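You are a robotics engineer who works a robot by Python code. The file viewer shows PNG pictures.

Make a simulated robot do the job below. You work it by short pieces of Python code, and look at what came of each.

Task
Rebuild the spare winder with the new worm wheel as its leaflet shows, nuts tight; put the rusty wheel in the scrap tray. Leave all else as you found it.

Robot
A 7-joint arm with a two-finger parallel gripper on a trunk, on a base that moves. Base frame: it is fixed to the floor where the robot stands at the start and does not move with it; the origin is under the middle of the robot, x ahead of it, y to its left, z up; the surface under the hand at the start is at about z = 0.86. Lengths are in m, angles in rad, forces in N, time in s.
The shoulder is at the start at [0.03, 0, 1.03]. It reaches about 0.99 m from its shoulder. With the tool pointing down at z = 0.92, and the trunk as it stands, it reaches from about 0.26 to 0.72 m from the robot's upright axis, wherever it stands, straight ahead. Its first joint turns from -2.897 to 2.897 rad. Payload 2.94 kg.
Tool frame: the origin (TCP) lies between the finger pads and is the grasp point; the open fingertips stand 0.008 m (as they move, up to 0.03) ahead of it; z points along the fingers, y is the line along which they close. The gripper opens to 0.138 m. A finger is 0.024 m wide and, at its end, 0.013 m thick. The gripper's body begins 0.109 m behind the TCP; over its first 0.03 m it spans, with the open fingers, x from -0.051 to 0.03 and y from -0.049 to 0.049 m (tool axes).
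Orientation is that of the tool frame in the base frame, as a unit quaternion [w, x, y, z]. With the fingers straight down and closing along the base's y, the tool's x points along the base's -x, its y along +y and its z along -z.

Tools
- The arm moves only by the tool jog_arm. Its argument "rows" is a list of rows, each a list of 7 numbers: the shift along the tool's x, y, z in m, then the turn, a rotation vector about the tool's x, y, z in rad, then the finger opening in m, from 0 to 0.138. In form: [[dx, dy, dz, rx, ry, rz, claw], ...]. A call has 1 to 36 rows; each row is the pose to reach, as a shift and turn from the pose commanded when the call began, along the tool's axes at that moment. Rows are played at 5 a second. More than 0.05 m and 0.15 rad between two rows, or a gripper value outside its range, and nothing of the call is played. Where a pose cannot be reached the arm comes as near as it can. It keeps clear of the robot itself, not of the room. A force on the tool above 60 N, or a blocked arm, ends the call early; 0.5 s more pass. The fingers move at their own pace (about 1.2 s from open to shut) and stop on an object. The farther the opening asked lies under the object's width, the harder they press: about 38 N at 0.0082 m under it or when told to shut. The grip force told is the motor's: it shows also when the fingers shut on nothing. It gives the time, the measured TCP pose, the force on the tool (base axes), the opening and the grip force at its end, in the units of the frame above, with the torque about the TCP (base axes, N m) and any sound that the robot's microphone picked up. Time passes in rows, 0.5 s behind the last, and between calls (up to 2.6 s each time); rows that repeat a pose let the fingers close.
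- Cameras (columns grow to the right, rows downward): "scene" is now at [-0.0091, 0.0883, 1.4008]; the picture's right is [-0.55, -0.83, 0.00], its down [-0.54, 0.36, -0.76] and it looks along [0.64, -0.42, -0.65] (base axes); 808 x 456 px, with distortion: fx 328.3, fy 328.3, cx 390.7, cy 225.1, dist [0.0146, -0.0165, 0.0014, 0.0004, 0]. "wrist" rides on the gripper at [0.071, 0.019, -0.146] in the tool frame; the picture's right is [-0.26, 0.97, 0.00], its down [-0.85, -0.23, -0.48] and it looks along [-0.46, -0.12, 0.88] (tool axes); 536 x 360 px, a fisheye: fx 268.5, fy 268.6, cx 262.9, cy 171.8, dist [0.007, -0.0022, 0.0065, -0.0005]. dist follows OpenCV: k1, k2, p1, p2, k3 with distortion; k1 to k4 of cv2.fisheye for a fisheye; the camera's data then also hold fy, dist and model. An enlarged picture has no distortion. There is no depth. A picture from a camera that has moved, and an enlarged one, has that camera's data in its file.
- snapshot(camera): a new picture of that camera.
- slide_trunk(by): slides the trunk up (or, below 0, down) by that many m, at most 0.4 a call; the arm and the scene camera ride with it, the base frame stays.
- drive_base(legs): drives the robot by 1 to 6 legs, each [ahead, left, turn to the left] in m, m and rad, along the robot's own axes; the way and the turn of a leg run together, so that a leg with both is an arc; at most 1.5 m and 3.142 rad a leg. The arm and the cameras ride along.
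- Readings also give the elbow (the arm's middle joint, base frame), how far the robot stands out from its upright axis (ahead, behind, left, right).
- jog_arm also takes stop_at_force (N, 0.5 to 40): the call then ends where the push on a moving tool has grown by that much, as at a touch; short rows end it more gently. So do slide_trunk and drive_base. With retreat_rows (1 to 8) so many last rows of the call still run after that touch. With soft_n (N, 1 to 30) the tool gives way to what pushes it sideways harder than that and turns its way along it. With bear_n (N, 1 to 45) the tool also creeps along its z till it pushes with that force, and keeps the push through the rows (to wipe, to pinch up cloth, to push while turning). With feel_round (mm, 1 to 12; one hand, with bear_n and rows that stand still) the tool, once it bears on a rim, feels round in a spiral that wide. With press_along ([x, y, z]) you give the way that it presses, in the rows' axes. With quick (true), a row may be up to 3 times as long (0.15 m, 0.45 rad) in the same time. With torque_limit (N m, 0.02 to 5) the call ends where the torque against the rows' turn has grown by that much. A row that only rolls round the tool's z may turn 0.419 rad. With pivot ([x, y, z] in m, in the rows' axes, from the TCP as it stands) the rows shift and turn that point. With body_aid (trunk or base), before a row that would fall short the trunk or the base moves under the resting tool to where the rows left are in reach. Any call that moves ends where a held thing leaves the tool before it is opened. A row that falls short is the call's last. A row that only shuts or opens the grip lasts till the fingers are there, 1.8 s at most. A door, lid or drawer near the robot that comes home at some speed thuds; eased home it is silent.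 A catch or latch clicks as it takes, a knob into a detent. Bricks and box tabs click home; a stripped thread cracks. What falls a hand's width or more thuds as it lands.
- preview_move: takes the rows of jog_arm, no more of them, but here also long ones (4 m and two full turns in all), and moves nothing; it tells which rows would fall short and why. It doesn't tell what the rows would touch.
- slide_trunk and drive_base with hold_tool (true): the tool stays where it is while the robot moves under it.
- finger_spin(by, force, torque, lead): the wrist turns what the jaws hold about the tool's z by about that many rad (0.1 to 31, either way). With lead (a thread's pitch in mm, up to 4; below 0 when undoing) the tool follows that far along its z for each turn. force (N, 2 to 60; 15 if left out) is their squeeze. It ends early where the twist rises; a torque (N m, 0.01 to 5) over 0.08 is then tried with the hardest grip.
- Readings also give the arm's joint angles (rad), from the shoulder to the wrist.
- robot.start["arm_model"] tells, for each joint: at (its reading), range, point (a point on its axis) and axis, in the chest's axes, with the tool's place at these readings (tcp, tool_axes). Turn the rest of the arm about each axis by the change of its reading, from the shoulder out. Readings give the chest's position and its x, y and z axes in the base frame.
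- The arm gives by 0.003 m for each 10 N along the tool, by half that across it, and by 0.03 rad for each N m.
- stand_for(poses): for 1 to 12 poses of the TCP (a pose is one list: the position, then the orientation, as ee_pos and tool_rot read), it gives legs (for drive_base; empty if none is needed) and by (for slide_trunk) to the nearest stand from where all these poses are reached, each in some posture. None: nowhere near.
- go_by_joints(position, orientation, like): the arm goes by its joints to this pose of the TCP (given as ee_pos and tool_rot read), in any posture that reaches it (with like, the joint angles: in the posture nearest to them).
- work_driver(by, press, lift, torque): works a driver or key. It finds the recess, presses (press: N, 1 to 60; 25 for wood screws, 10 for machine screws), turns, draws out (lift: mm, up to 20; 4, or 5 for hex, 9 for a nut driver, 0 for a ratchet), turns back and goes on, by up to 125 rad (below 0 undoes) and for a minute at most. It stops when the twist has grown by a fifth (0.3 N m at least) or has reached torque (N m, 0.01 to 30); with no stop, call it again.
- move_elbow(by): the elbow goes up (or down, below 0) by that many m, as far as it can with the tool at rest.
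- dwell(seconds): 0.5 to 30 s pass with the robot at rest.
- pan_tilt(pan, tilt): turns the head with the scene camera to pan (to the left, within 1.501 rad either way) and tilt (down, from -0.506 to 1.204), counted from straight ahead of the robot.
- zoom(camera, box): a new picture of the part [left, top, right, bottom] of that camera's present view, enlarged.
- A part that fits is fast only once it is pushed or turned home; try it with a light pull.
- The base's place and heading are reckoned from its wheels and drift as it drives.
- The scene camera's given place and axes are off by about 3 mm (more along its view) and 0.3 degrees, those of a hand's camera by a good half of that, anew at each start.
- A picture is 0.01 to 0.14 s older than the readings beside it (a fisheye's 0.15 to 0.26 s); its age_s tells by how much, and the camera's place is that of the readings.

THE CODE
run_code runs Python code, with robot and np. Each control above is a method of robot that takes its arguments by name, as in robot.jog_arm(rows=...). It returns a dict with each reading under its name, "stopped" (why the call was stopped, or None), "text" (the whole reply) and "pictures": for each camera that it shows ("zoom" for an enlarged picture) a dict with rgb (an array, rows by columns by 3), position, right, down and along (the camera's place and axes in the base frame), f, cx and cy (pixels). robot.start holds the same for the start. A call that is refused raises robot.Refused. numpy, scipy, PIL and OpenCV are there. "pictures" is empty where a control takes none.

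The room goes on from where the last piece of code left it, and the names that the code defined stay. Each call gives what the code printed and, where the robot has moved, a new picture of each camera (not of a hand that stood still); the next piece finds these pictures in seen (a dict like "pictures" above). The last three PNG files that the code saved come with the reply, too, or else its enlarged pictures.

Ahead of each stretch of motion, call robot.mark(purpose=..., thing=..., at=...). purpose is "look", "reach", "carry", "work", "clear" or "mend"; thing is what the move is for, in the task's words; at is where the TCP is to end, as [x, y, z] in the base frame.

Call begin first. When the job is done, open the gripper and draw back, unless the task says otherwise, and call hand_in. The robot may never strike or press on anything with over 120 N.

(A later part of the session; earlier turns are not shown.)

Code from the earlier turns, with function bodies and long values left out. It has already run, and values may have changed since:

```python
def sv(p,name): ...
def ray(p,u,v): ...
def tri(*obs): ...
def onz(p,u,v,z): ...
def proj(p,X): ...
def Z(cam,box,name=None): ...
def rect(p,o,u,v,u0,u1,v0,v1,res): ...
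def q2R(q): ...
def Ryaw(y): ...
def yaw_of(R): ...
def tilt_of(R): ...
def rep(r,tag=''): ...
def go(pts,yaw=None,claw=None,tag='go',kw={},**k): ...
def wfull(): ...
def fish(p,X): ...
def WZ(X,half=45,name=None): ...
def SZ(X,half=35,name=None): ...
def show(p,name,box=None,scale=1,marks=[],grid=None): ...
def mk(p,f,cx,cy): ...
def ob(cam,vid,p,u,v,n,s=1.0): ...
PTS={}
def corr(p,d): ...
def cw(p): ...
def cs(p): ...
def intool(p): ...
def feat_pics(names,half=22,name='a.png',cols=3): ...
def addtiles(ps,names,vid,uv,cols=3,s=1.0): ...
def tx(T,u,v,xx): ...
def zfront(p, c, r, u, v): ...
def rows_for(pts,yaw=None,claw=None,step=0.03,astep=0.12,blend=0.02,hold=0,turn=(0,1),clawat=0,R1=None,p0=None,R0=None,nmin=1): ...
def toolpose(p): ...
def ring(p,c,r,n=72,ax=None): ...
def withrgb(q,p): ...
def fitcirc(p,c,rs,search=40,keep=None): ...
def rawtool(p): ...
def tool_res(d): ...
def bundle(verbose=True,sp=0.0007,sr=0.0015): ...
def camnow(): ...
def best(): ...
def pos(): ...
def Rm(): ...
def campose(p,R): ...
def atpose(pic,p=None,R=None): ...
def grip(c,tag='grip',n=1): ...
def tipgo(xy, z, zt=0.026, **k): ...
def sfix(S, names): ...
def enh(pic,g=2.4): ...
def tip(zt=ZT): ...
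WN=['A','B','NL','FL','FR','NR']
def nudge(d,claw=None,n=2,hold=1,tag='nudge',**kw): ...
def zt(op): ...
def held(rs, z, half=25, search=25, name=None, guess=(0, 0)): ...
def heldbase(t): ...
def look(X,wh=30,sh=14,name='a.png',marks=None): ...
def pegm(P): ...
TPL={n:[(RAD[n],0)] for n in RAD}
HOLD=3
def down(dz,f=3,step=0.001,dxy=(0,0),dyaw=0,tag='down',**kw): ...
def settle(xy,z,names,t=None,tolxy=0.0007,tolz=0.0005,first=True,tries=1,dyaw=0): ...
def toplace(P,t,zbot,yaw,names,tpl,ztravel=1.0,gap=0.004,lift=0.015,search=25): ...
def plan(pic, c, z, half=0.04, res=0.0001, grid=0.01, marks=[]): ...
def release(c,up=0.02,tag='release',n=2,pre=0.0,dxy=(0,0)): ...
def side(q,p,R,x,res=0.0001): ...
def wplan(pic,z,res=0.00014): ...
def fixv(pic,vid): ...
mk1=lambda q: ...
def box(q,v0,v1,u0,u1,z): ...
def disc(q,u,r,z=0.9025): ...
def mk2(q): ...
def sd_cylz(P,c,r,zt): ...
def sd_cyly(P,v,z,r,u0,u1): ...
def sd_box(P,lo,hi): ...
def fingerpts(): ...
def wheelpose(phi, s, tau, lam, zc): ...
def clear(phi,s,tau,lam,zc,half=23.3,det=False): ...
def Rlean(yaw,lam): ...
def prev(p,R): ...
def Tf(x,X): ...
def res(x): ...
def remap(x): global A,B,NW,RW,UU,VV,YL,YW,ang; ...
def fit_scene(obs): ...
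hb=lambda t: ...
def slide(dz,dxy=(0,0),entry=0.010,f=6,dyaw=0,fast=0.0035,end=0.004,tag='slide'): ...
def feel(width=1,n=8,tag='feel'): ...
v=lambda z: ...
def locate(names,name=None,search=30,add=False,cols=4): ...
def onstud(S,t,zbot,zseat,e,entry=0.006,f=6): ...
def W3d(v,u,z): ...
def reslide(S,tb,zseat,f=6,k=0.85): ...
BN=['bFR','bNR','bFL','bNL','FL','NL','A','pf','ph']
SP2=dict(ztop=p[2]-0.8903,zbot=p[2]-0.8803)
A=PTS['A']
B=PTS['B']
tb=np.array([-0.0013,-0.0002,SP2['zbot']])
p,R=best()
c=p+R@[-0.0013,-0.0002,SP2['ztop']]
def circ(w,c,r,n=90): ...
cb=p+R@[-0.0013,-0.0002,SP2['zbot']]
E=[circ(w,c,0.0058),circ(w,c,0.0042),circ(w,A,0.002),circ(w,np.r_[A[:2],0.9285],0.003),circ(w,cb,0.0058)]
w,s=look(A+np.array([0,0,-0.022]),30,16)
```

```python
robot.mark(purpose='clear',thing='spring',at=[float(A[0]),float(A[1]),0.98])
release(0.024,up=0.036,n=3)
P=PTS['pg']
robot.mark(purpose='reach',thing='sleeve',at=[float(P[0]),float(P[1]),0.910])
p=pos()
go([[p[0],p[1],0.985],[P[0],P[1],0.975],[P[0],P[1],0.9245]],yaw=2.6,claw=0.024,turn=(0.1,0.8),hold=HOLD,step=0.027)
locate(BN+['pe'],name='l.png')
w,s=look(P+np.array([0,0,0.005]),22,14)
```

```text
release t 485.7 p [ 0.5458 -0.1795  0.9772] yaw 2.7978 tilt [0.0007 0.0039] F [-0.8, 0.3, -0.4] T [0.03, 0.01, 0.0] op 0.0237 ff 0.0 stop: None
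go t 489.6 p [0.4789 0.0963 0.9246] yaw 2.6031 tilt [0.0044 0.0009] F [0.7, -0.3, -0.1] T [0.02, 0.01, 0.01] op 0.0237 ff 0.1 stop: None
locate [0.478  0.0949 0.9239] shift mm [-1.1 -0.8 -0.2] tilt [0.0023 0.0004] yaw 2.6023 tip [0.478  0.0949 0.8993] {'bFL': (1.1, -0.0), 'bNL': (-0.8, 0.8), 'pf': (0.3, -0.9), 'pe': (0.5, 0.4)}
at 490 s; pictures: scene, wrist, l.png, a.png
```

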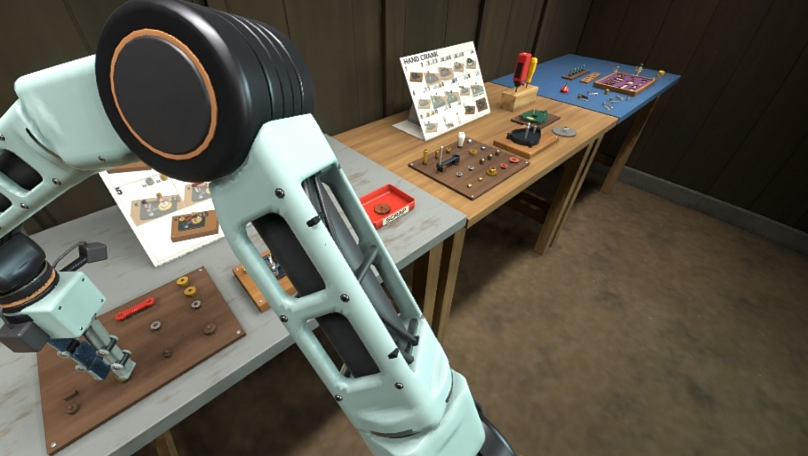

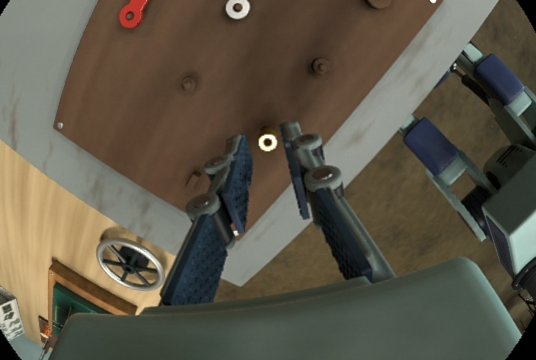

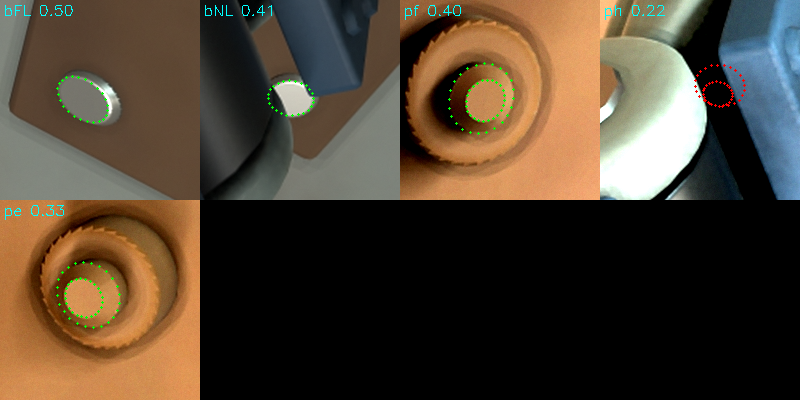

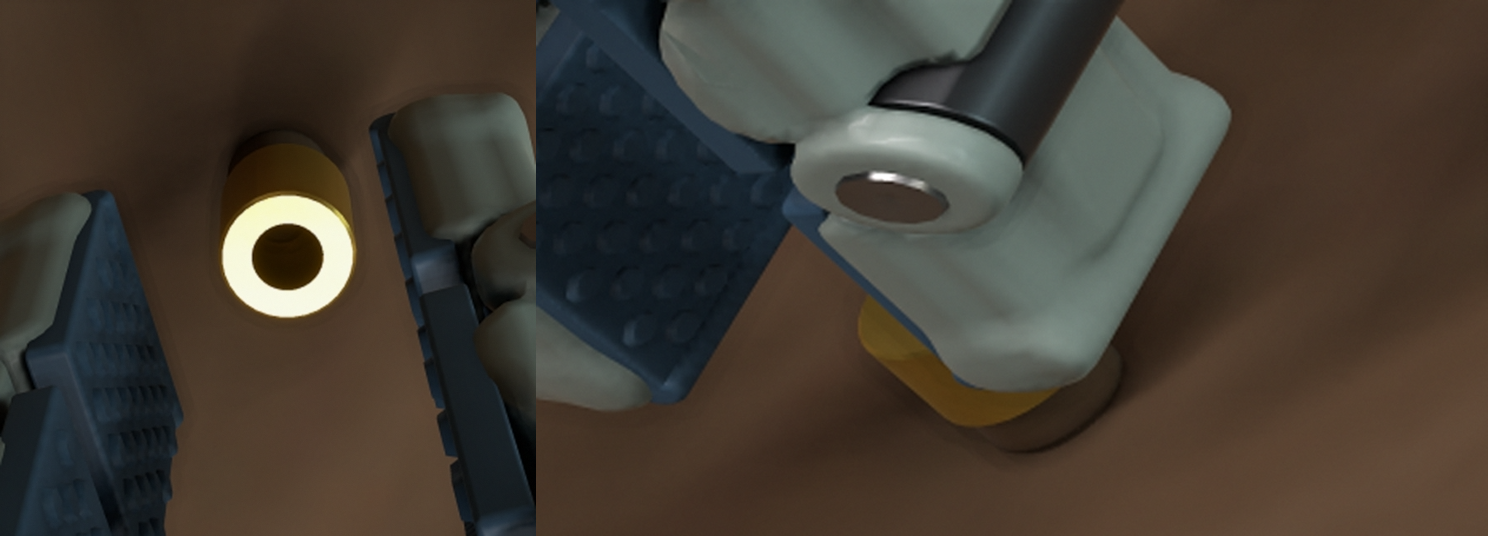

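```python
TS=[(0.006,0),(0.0035,0)]
c=np.r_[P[:2],0.8943];w=atpose(WZ(c,22));m,sc,E=fitcirc(w,c,TS,40);X=onz(w,m[0],m[1],0.8943);print(X,sc)
e=settle(X,0.910,BN+['pe'])
grip(0.006,n=3)
locate(BN+['pe'])
zt=pos()[2]-0.8943
t=held(TS,zt,name='h.png');print(zt)
w,s=look(P+np.array([0,0,0.005]),22,14)
```

```text
[0.4768 0.0942 0.8943] 0.6187937206898866
settle t 490.9 p [0.4761 0.0955 0.9087] yaw 2.6031 tilt [0.0044 0.0009] F [0.2, -0.6, -0.4] T [-0.02, 0.0, 0.01] op 0.0237 ff 0.1 stop: None
locate [0.4762 0.0939 0.9086] shift mm [ 0.3 -1.2 -0.3] tilt [0.0033 0.0001] yaw 2.6028 tip [0.4763 0.0939 0.884 ] {'bFL': (0.3, -0.1), 'pf': (0.1, -0.8), 'pe': (0.1, 0.3)}
settle t 492.0 p [0.4764 0.0946 0.9113] yaw 2.6031 tilt [0.0044 0.0009] F [0.1, 0.7, -0.2] T [-0.03, -0.02, 0.0] op 0.0237 ff 0.0 stop: None
locate [0.4769 0.094  0.9105] shift mm [ 0.3  0.1 -0.4] tilt [0.0031 0.0006] yaw 2.6031 tip [0.4769 0.094  0.8859] {'bFL': (0.4, -0.1), 'pf': (-0.3, -0.5), 'pe': (-0.1, 0.3)}
left mm [-0.1322  0.2616 -0.4825]
grip t 493.2 p [0.4765 0.0946 0.9112] yaw 2.6031 tilt [0.0044 0.0009] F [0.0, 0.2, 0.8] T [0.01, -0.01, -0.01] op 0.0132 ff 27.9 stop: None
locate [0.4769 0.094  0.9104] shift mm [ 0.2  0.1 -0.4] tilt [0.0031 0.0006] yaw 2.6031 tip [0.477  0.094  0.8858] {'bFL': (0.4, -0.1), 'pf': (-0.3, -0.5), 'pe': (-0.1, 0.4)}
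held [-0.2298 -0.2028 16.082 ] score 0.61 base [0.4768 0.0943 0.8943]
0.016082090624335965
at 493 s; pictures: scene, wrist, h.png, a.png
```

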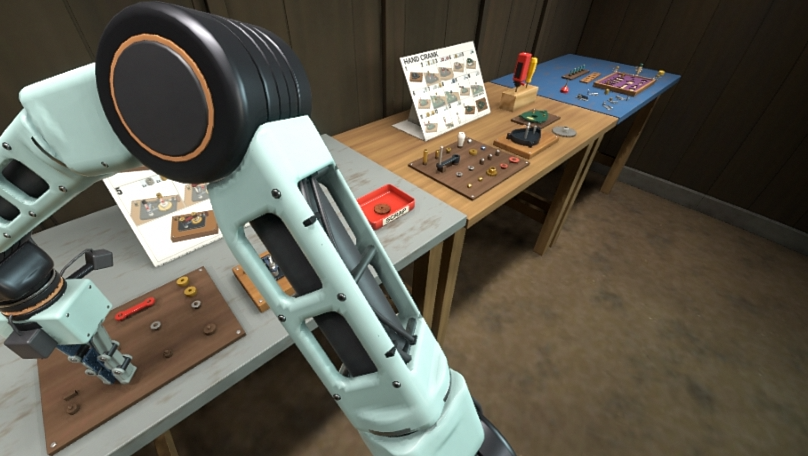

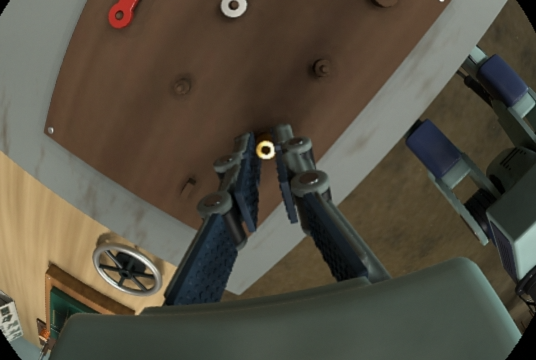

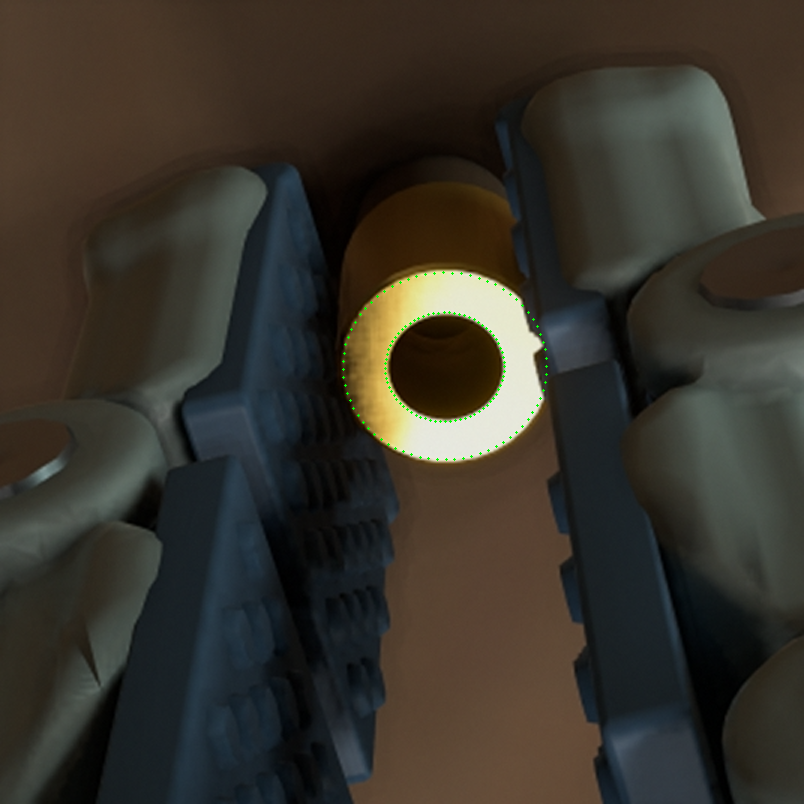

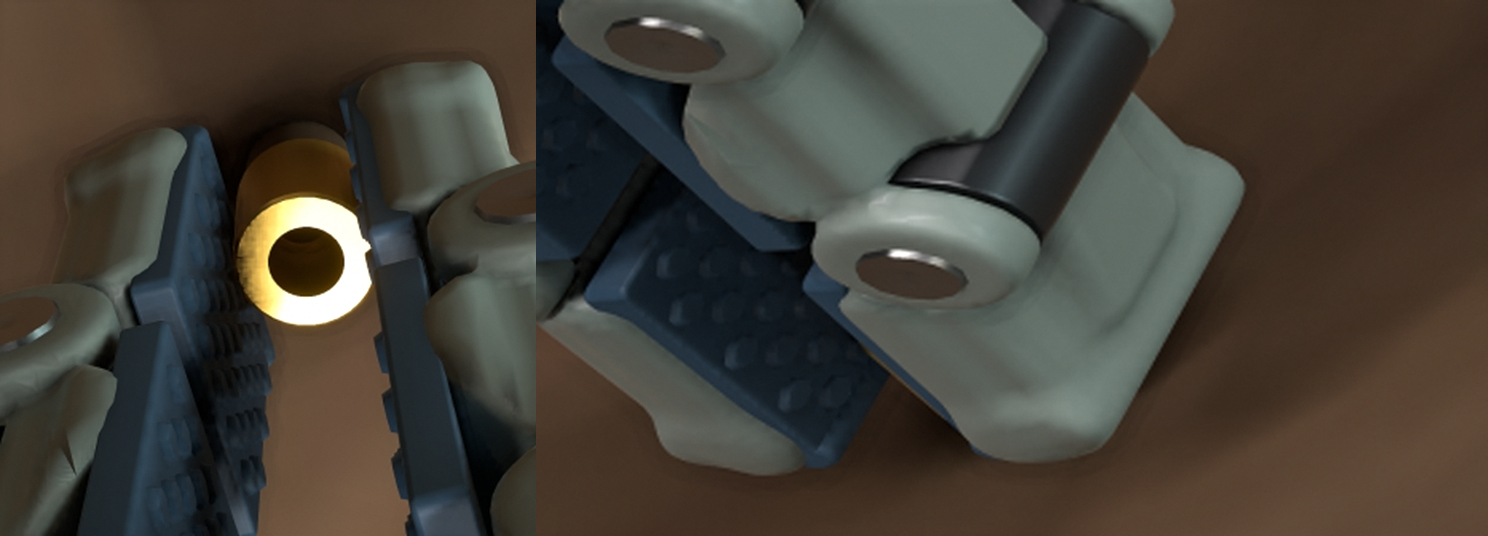

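```python
SL=dict(ztop=zt,zbot=zt+0.014)
robot.mark(purpose='carry',thing='sleeve',at=[float(B[0]),float(B[1]),0.9416])
t,e=toplace(B,t,SL['zbot'],2.35,WN,TS,ztravel=1.005,gap=0.006)
w,s=look(B+np.array([0,0,0.002]),26,14)
```

```text
go t 498.1 p [ 0.5708 -0.2172  0.9834] yaw 2.3512 tilt [-0.0052 -0.0022] F [-0.2, 0.5, -0.5] T [-0.01, 0.0, 0.02] op 0.0132 ff 28.3 stop: None
locate [ 0.5717 -0.2169  0.983 ] shift mm [ 0.7  0.4 -0.9] tilt [-0.0036 -0.0027] yaw 2.3509 tip [ 0.5716 -0.217   0.9584] {'A': (-0.2, 0.1), 'NL': (0.3, -0.8), 'FL': (0.1, -0.1), 'FR': (-0.2, 0.2), 'NR': (-0.4, 0.3)}
held [-0.1949 -0.221  16.0819] score 0.61 base [ 0.5717 -0.2166  0.9669]
to target mm [ 0.5699 -0.0987 -7.5637]
at 498 s; pictures: scene, wrist, a.png
```

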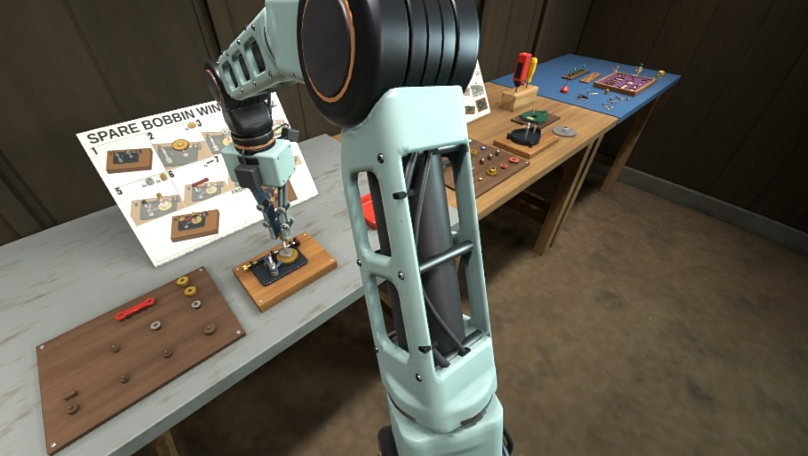

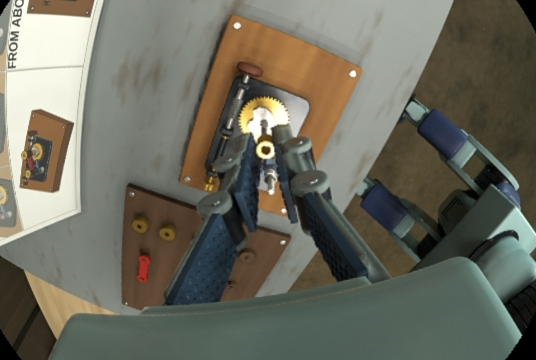

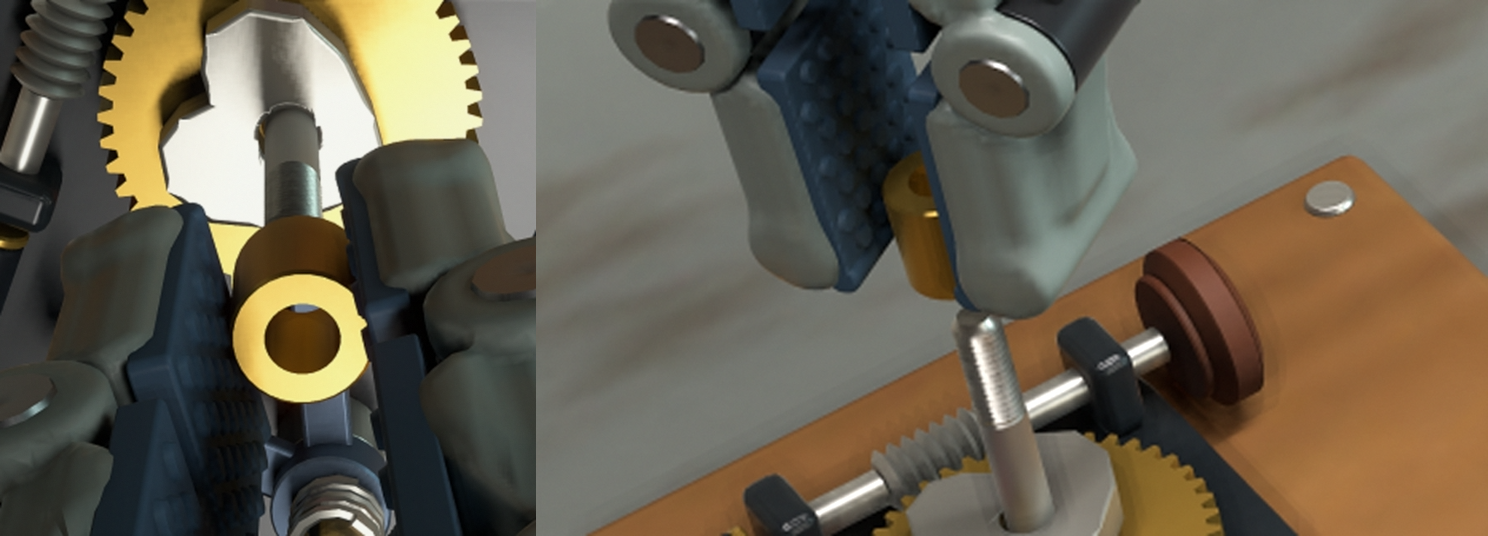

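```python
left=onstud(B,t,SL['zbot'],0.9115,e,entry=0.010,f=5)
w,s=look(B+np.array([0,0,-0.022]),26,14)
```

```text
slide t 501.4 p [ 0.5723 -0.2167  0.9589] yaw 2.3512 tilt [-0.0052 -0.0022] F [-0.3, -0.1, -0.1] T [0.02, -0.01, -0.02] op 0.0132 ff 29.1 stop: stopped in row 14: the force on the tool changed by as much as was asked; the commanded pose now lies on the row's line, as far along as the tool got
locate [ 0.5725 -0.2172  0.9587] shift mm [ 0.1  0.3 -0.2] tilt [-0.0033 -0.003 ] yaw 2.3511 tip [ 0.5724 -0.2173  0.9341] {'A': (-0.1, -0.3), 'B': (0.3, 0.6), 'NL': (-0.1, -0.5), 'FL': (-0.0, -0.2), 'FR': (-0.2, -0.3), 'NR': (-0.4, -0.1)}
bottom [ 0.5724 -0.217   0.9286] above seat mm 17.10463649581351 off mm [ 0.2048 -0.2193]
at 501 s; pictures: scene, wrist, a.png
```

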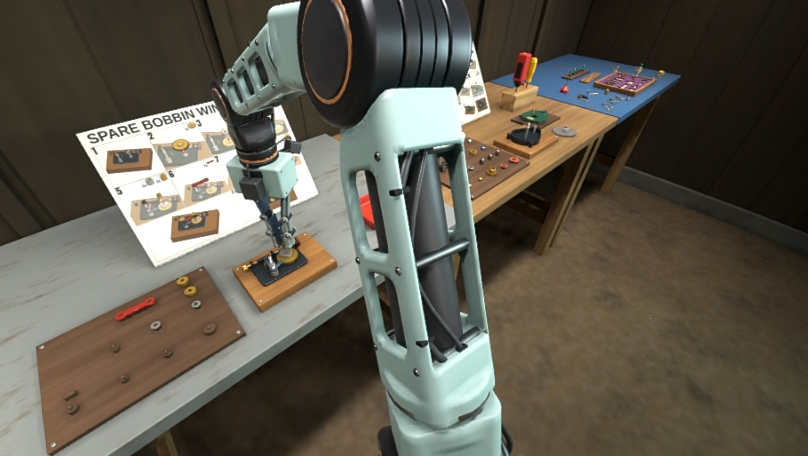

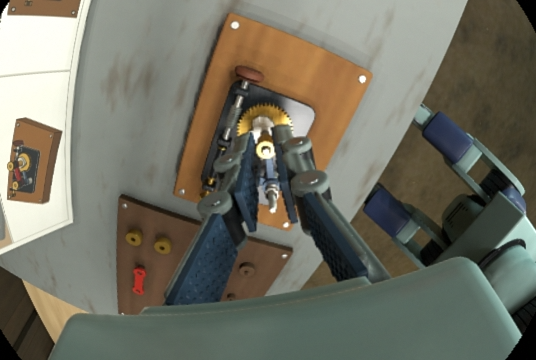

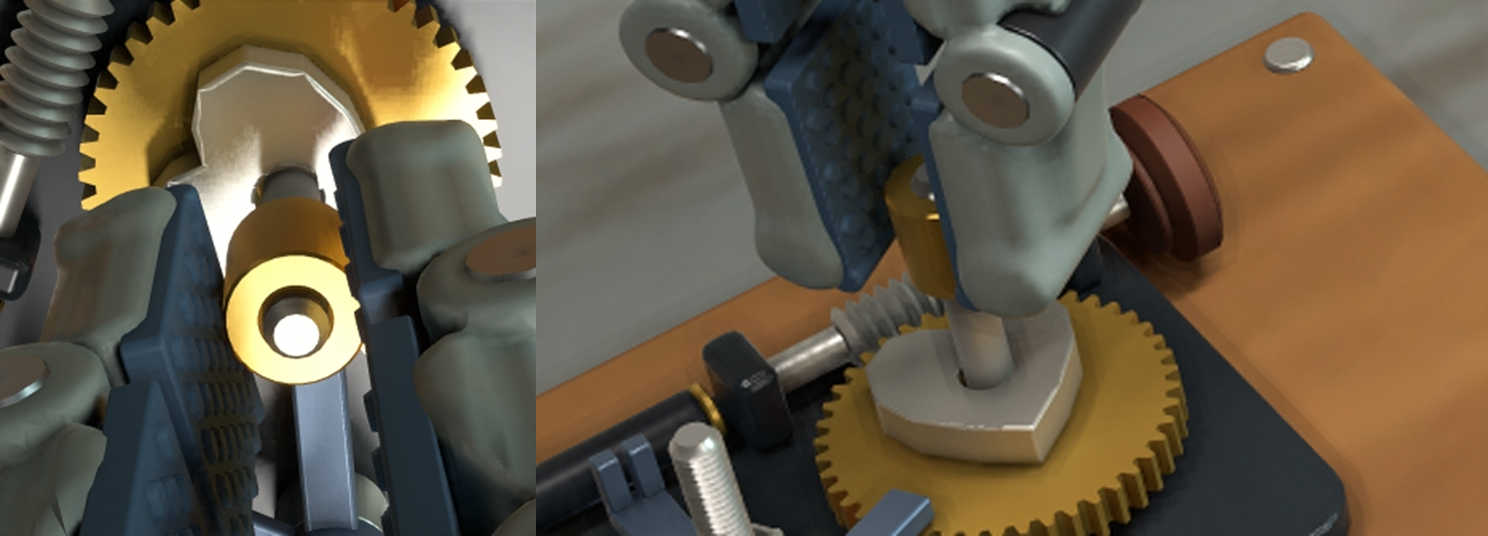

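```python
t=held(TS,SL['ztop'],guess=t[:2],search=15)
p,R=best()
w=atpose(WZ(B,12))
m,sc,E=fitcirc(w,B,TPL['B'],30);XB=onz(w,m[0],m[1],B[2]);print('stud',XB,sc,(XB-B)*1000)
c=p+R@t
m2,sc2,E2=fitcirc(w,c,TS,20);XS=onz(w,m2[0],m2[1],c[2]);print('sleeve',XS,sc2)
print('off',(XS-XB)*1000)
show(w,'a.png',None,2,[E,E2])
```

```text
held [-0.3499 -0.2209 16.0821] score 0.60 base [ 0.5723 -0.2168  0.9426]
stud [ 0.5723 -0.2168  0.9453] 0.7174232813423177 [ 0.0676 -0.0387  0.    ]
sleeve [ 0.5724 -0.2168  0.9426] 0.5973068440669655
off [ 0.097  -0.0154 -2.7398]
at 501 s; pictures: a.png
```

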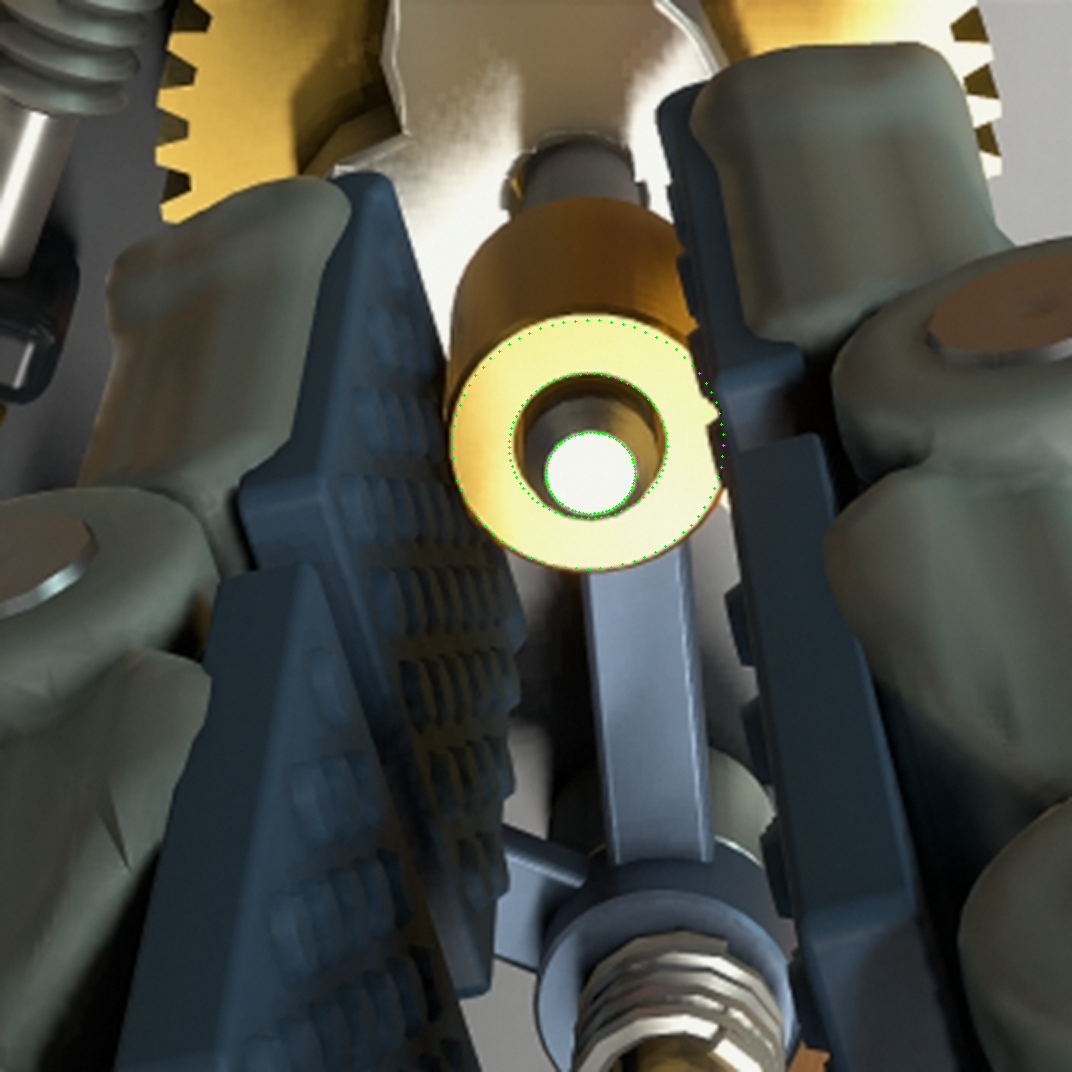

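```python
left=onstud(B,t,SL['zbot'],0.9115,np.array([-0.0001,0.0001,0]),entry=0.003,f=6)
w,s=look(B+np.array([0,0,-0.022]),26,14)
```

```text
slide t 502.7 p [ 0.5722 -0.2167  0.9589] yaw 2.3512 tilt [-0.0052 -0.0022] F [0.1, 0.7, 0.4] T [-0.03, 0.02, 0.03] op 0.0132 ff 28.8 stop: stopped in row 4: the force on the tool changed by as much as was asked; the commanded pose now lies on the row's line, as far along as the tool got
locate [ 0.5724 -0.2171  0.9587] shift mm [ 0.1  0.3 -0.3] tilt [-0.0034 -0.0029] yaw 2.3511 tip [ 0.5723 -0.2172  0.9341] {'A': (-0.1, -0.3), 'B': (0.3, 0.6), 'NL': (-0.0, -0.5), 'FL': (-0.1, -0.2), 'FR': (-0.2, -0.3), 'NR': (-0.4, 0.0)}
bottom [ 0.5722 -0.2168  0.9286] above seat mm 17.102004476389766 off mm [ 0.0421 -0.0504]
at 503 s; pictures: scene, wrist, a.png
```

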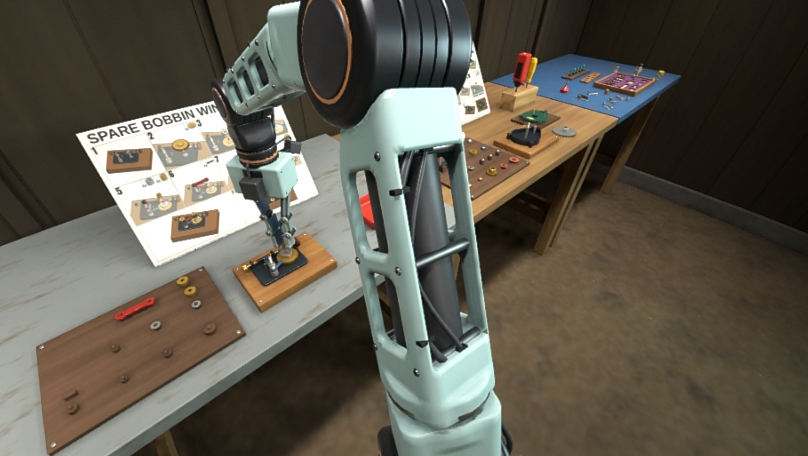

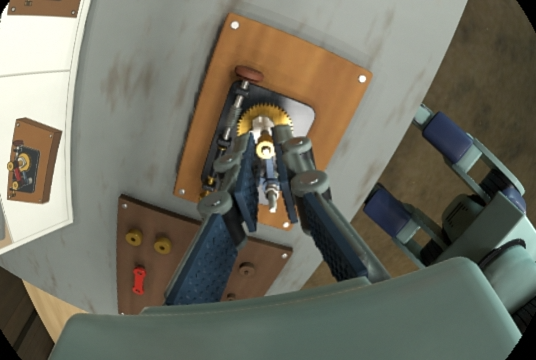

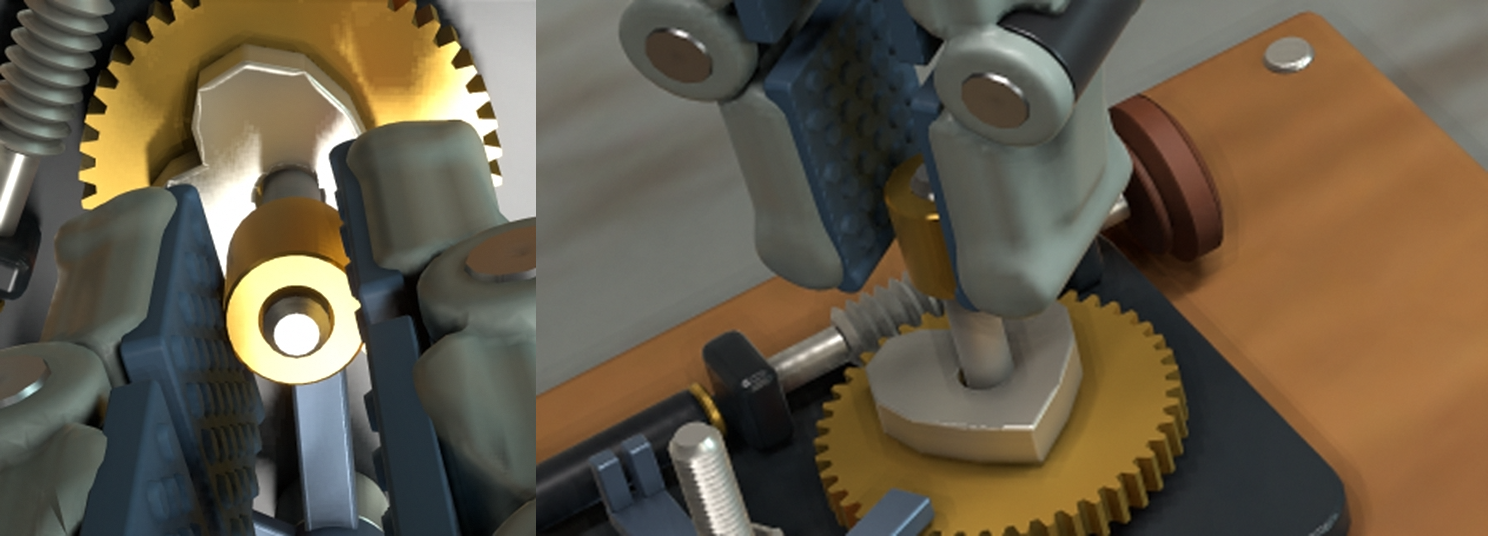

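```python
p,R=best();c=p+R@t;cb=p+R@np.r_[t[:2],SL['zbot']]
w=atpose(WZ((c+cb)/2,10))
show(w,'a.png',None,2,[circ(w,c,0.0062),circ(w,c,0.0034),circ(w,cb,0.0062),circ(w,np.r_[B[:2],0.9115],0.003)])
s=cs(SZ((c+cb)/2,7))
show(s,'b.png',None,1.5,[circ(s,c,0.0062),circ(s,cb,0.0062),circ(s,np.r_[B[:2],0.9115],0.003),circ(s,np.r_[B[:2],0.9285],0.003)])
```

```text
at 503 s; pictures: a.png, b.png
```

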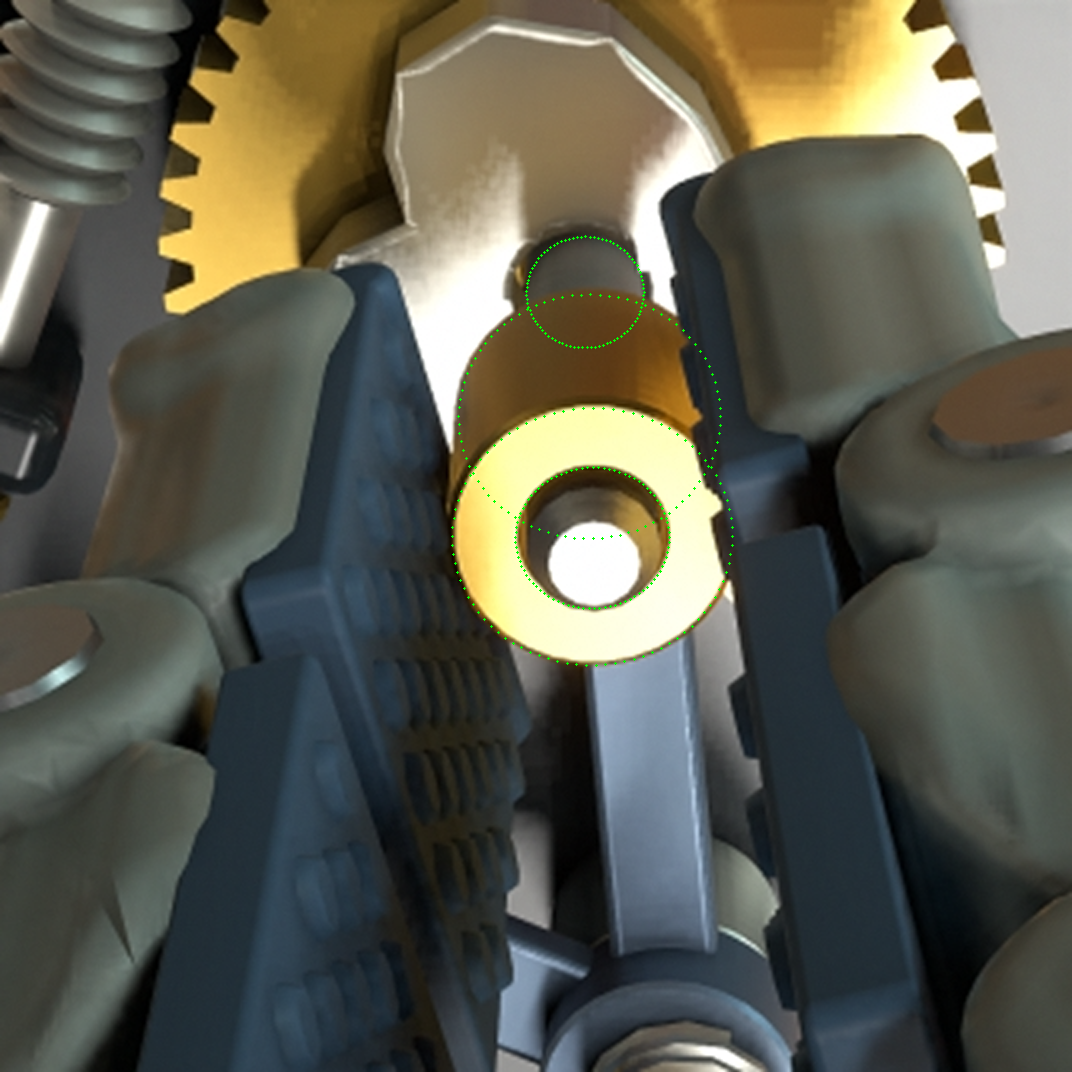

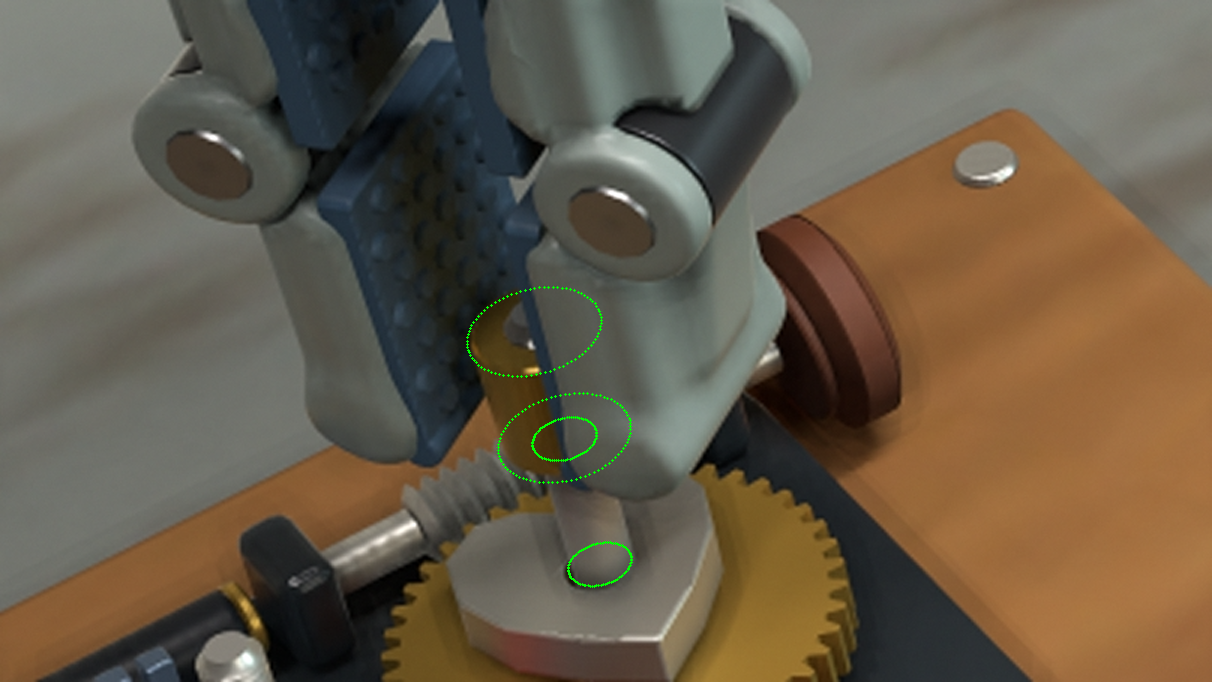

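```python
robot.mark(purpose='work',thing='sleeve',at=[float(B[0]),float(B[1]),0.9416])
r=feel(1,8)
locate(WN);tb=np.r_[t[:2],SL['zbot']];h=heldbase(tb);print('bottom',h,'above seat mm',(h[2]-0.9115)*1000,'off mm',(h-B)[:2]*1000)
w,s=look(B+np.array([0,0,-0.022]),26,14)
```

```text
feel t 520.8 p [ 0.5736 -0.2164  0.9405] yaw 2.3557 tilt [-0.0015 -0.0037] F [-1.8, -1.7, 6.4] T [-0.07, 0.05, -0.04] op 0.0132 ff 28.5 stop: None
head pan, tilt: [-0.583, 0.702]
drop NL
drop FL
drop NR
drop A
drop FR
locate [ 0.5724 -0.2166  0.9412] shift mm [-0.2 -0.4 -0.1] tilt [-0.     -0.0037] yaw 2.3564 tip [ 0.5724 -0.2167  0.9166] {'B': (0.1, -0.1)}
bottom [ 0.5723 -0.2163  0.9111] above seat mm -0.357118037717874 off mm [0.1323 0.4491]
at 521 s; pictures: scene, wrist, a.png
```

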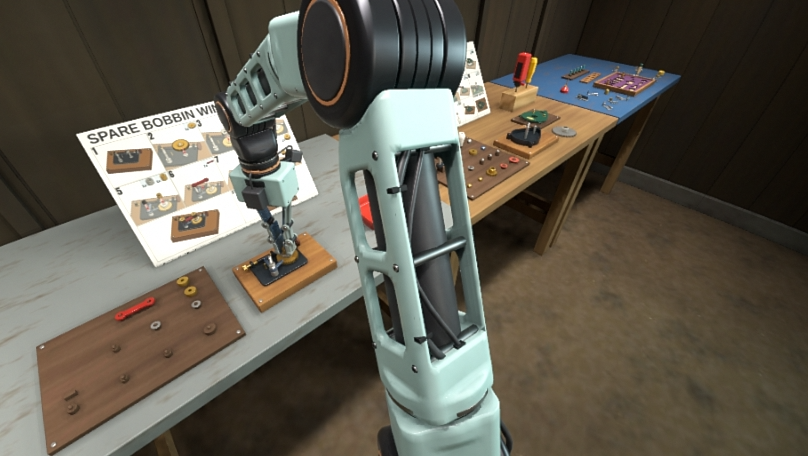

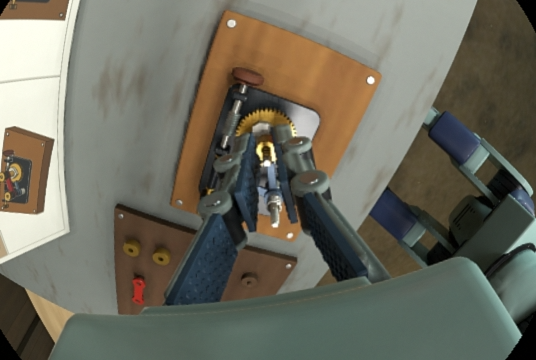

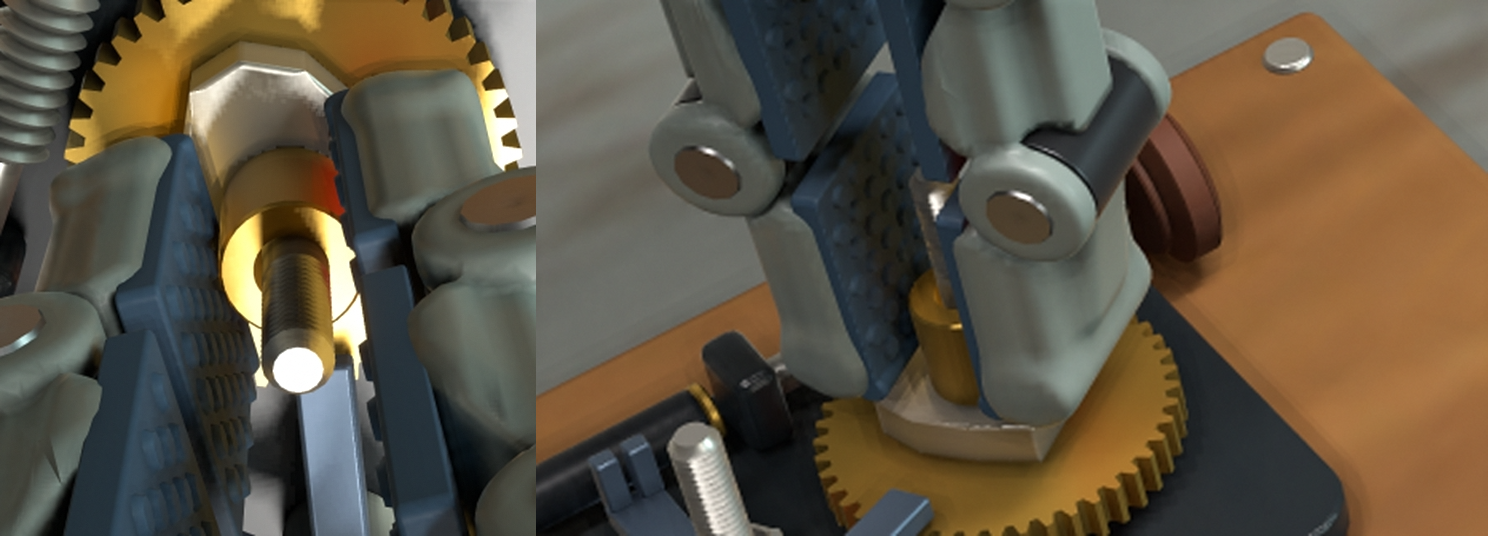

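```python
robot.mark(purpose='clear',thing='sleeve',at=[float(B[0]),float(B[1]),0.98])
release(0.022,up=0.038,n=3,pre=-0.0018)
pb,pd=PTS['pb'],PTS['pd'];M=(pb+pd)/2;d=pd-pb;yl=np.arctan2(d[1],d[0]);print(M,yl,np.linalg.norm(d[:2]),np.linalg.norm((A-B)[:2]))
robot.mark(purpose='reach',thing='link',at=[float(M[0]),float(M[1]),0.9025])
p=pos()
go([[p[0],p[1],0.985],[M[0],M[1],0.965],[M[0],M[1],0.9165]],yaw=yl,claw=0.022,turn=(0.1,0.8),hold=HOLD,step=0.027)
locate(BN+['pe','pg'],name='l.png')
w,s=look(M,45,22)
```

```text
release t 522.5 p [ 0.5731 -0.2163  0.9763] yaw 2.3468 tilt [-0.0045 -0.0003] F [-0.1, -0.3, 0.1] T [0.01, 0.0, 0.0] op 0.0221 ff 0.0 stop: None
[0.6172 0.0694 0.8856] 1.7122779779019464 0.04762502673333535 0.04734696720977361
go t 526.5 p [0.6188 0.0701 0.9149] yaw 1.7024 tilt [0.0013 0.0015] F [0.1, -1.0, 0.3] T [0.01, 0.01, -0.01] op 0.0221 ff 0.1 stop: None
locate [0.6188 0.0701 0.914 ] shift mm [-0.1  0.1 -1. ] tilt [0.002  0.0011] yaw 1.7041 tip [0.6189 0.0701 0.8894] {'bFL': (1.2, -0.0), 'bNL': (0.4, 0.5), 'pf': (0.3, -0.3), 'ph': (-0.7, -0.6), 'pe': (0.1, -0.1), 'pg': (-1.2, 0.4)}
at 527 s; pictures: scene, wrist, l.png, a.png
```

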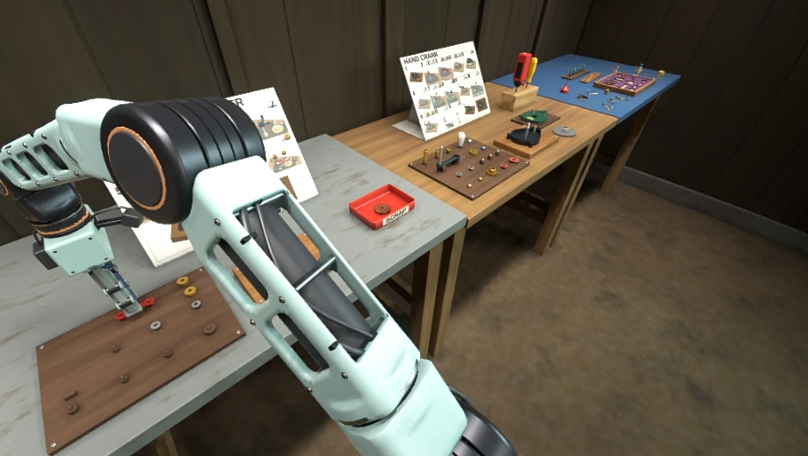

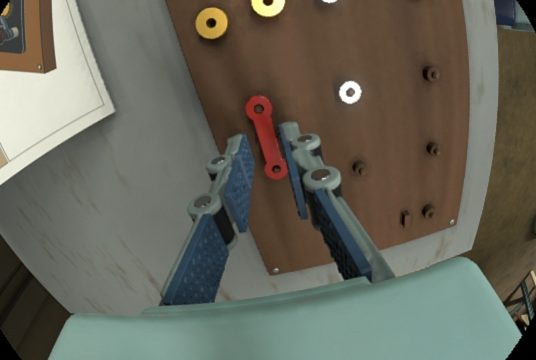

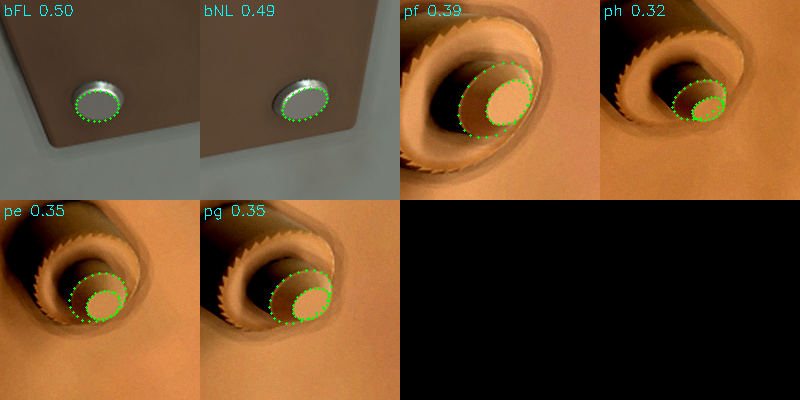

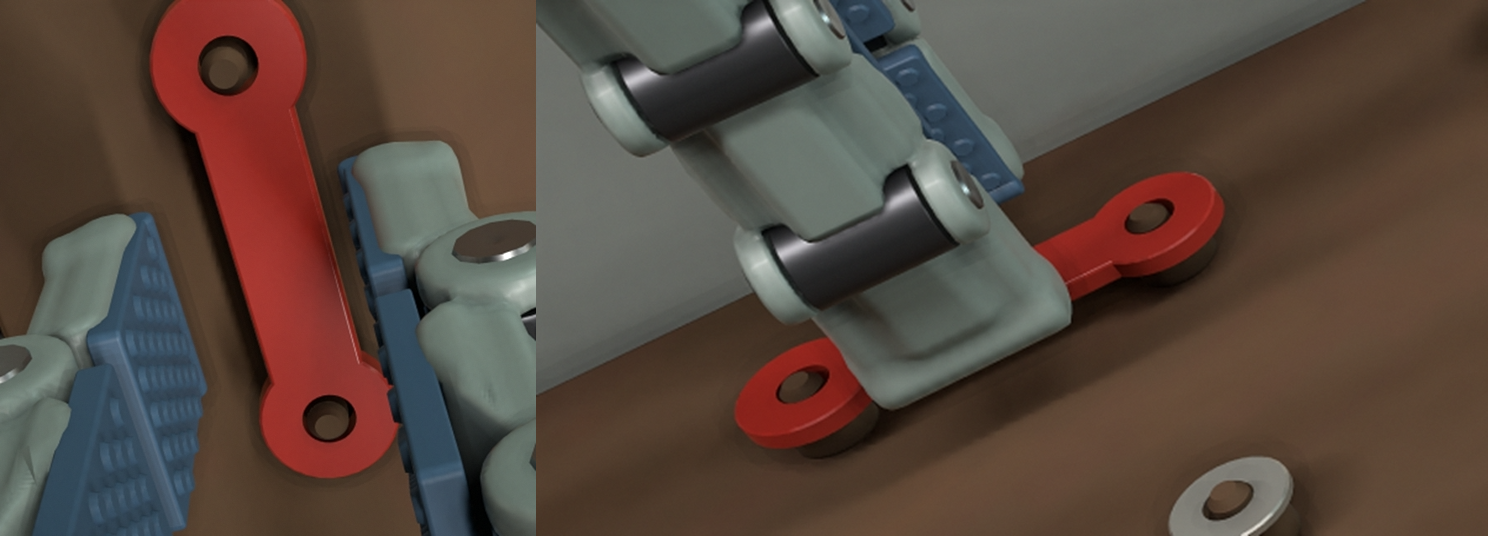

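```python
TL=[(0.0035,0),(0.0086,0)]
ZL=0.8845
def hole(P0,z,tpl=TL,half=22,search=40):
    c=np.r_[P0[:2],z];w=atpose(WZ(c,half));m,sc,E=fitcirc(w,c,tpl,search);return onz(w,m[0],m[1],z),sc
H1,s1=hole(pb,ZL);H2,s2=hole(pd,ZL);print(H1,s1,H2,s2,np.linalg.norm(H2-H1))
Mm=(H1+H2)/2;d=H2-H1;yl=np.arctan2(d[1],d[0]);dy=yl-yaw_of(Rm());print(Mm,yl,dy)
LN=BN+['pe','pg']
e=settle(Mm,0.9028,LN,dyaw=dy,tolz=0.0009,tolxy=0.0009)
grip(0.004,n=3)
locate(LN)
zt=pos()[2]-ZL
t1=held(TL,zt,guess=(-0.0237,0),name='h.png');t2=held(TL,zt,guess=(0.0237,0));print(zt,np.linalg.norm(t2-t1))
w,s=look(M,45,22)
```

```text
[0.6205 0.0455 0.8845] 0.5209806235642108 [0.6139 0.0925 0.8845] 0.5764927679031557 0.047476265594453934
[0.6172 0.069  0.8845] 1.7096938900462728 0.005567925633623405
settle t 527.8 p [0.6186 0.0691 0.9024] yaw 1.7024 tilt [0.0013 0.0015] F [-0.6, -0.1, 0.1] T [0.02, 0.03, 0.02] op 0.0221 ff 0.0 stop: None
locate [0.618  0.0689 0.9016] shift mm [-0.  -0.4 -0.9] tilt [0.0024 0.0026] yaw 1.7039 tip [0.6181 0.0689 0.877 ] {'bFL': (1.0, -0.0), 'bNL': (0.3, 0.5), 'pf': (0.6, -0.5), 'ph': (-0.6, -0.7), 'pe': (-0.1, -0.1), 'pg': (-1.1, 0.3)}
settle t 528.9 p [0.6175 0.0704 0.9037] yaw 1.7024 tilt [0.0013 0.0015] F [0.4, -1.1, 0.5] T [-0.03, -0.03, 0.01] op 0.0221 ff 0.1 stop: None
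locate [0.6171 0.0695 0.9028] shift mm [-0.1 -0.4 -0.8] tilt [0.0021 0.0022] yaw 1.7042 tip [0.6172 0.0696 0.8782] {'bFL': (1.1, 0.3), 'bNL': (0.4, 0.5), 'pf': (0.5, -0.6), 'ph': (-0.6, -0.7), 'pe': (-0.0, -0.3), 'pg': (-1.2, 0.3)}
left mm [ 0.0715 -0.5645 -0.0181]
grip t 530.1 p [0.6176 0.0703 0.9036] yaw 1.7109 tilt [-0.0002  0.0028] F [-0.3, 0.2, -0.3] T [0.01, 0.03, -0.07] op 0.0119 ff 31.9 stop: None
locate [0.6172 0.0694 0.9027] shift mm [-0.1 -0.4 -1.1] tilt [0.002  0.0031] yaw 1.7123 tip [0.6173 0.0694 0.8781] {'bFL': (1.2, 0.1), 'bNL': (0.3, 0.4), 'pf': (0.6, -0.5), 'ph': (-0.7, -0.9), 'pe': (-0.2, -0.0), 'pg': (-1.2, 0.2)}
held [-23.1767  -0.1335  18.1792] score 0.43 base [0.6141 0.0924 0.8846]
held [24.1994 -0.0589 18.1791] score 0.52 base [0.6207 0.0455 0.8844]
0.018180348815300174 0.04737611253032814
at 530 s; pictures: scene, wrist, h.png, a.png
```

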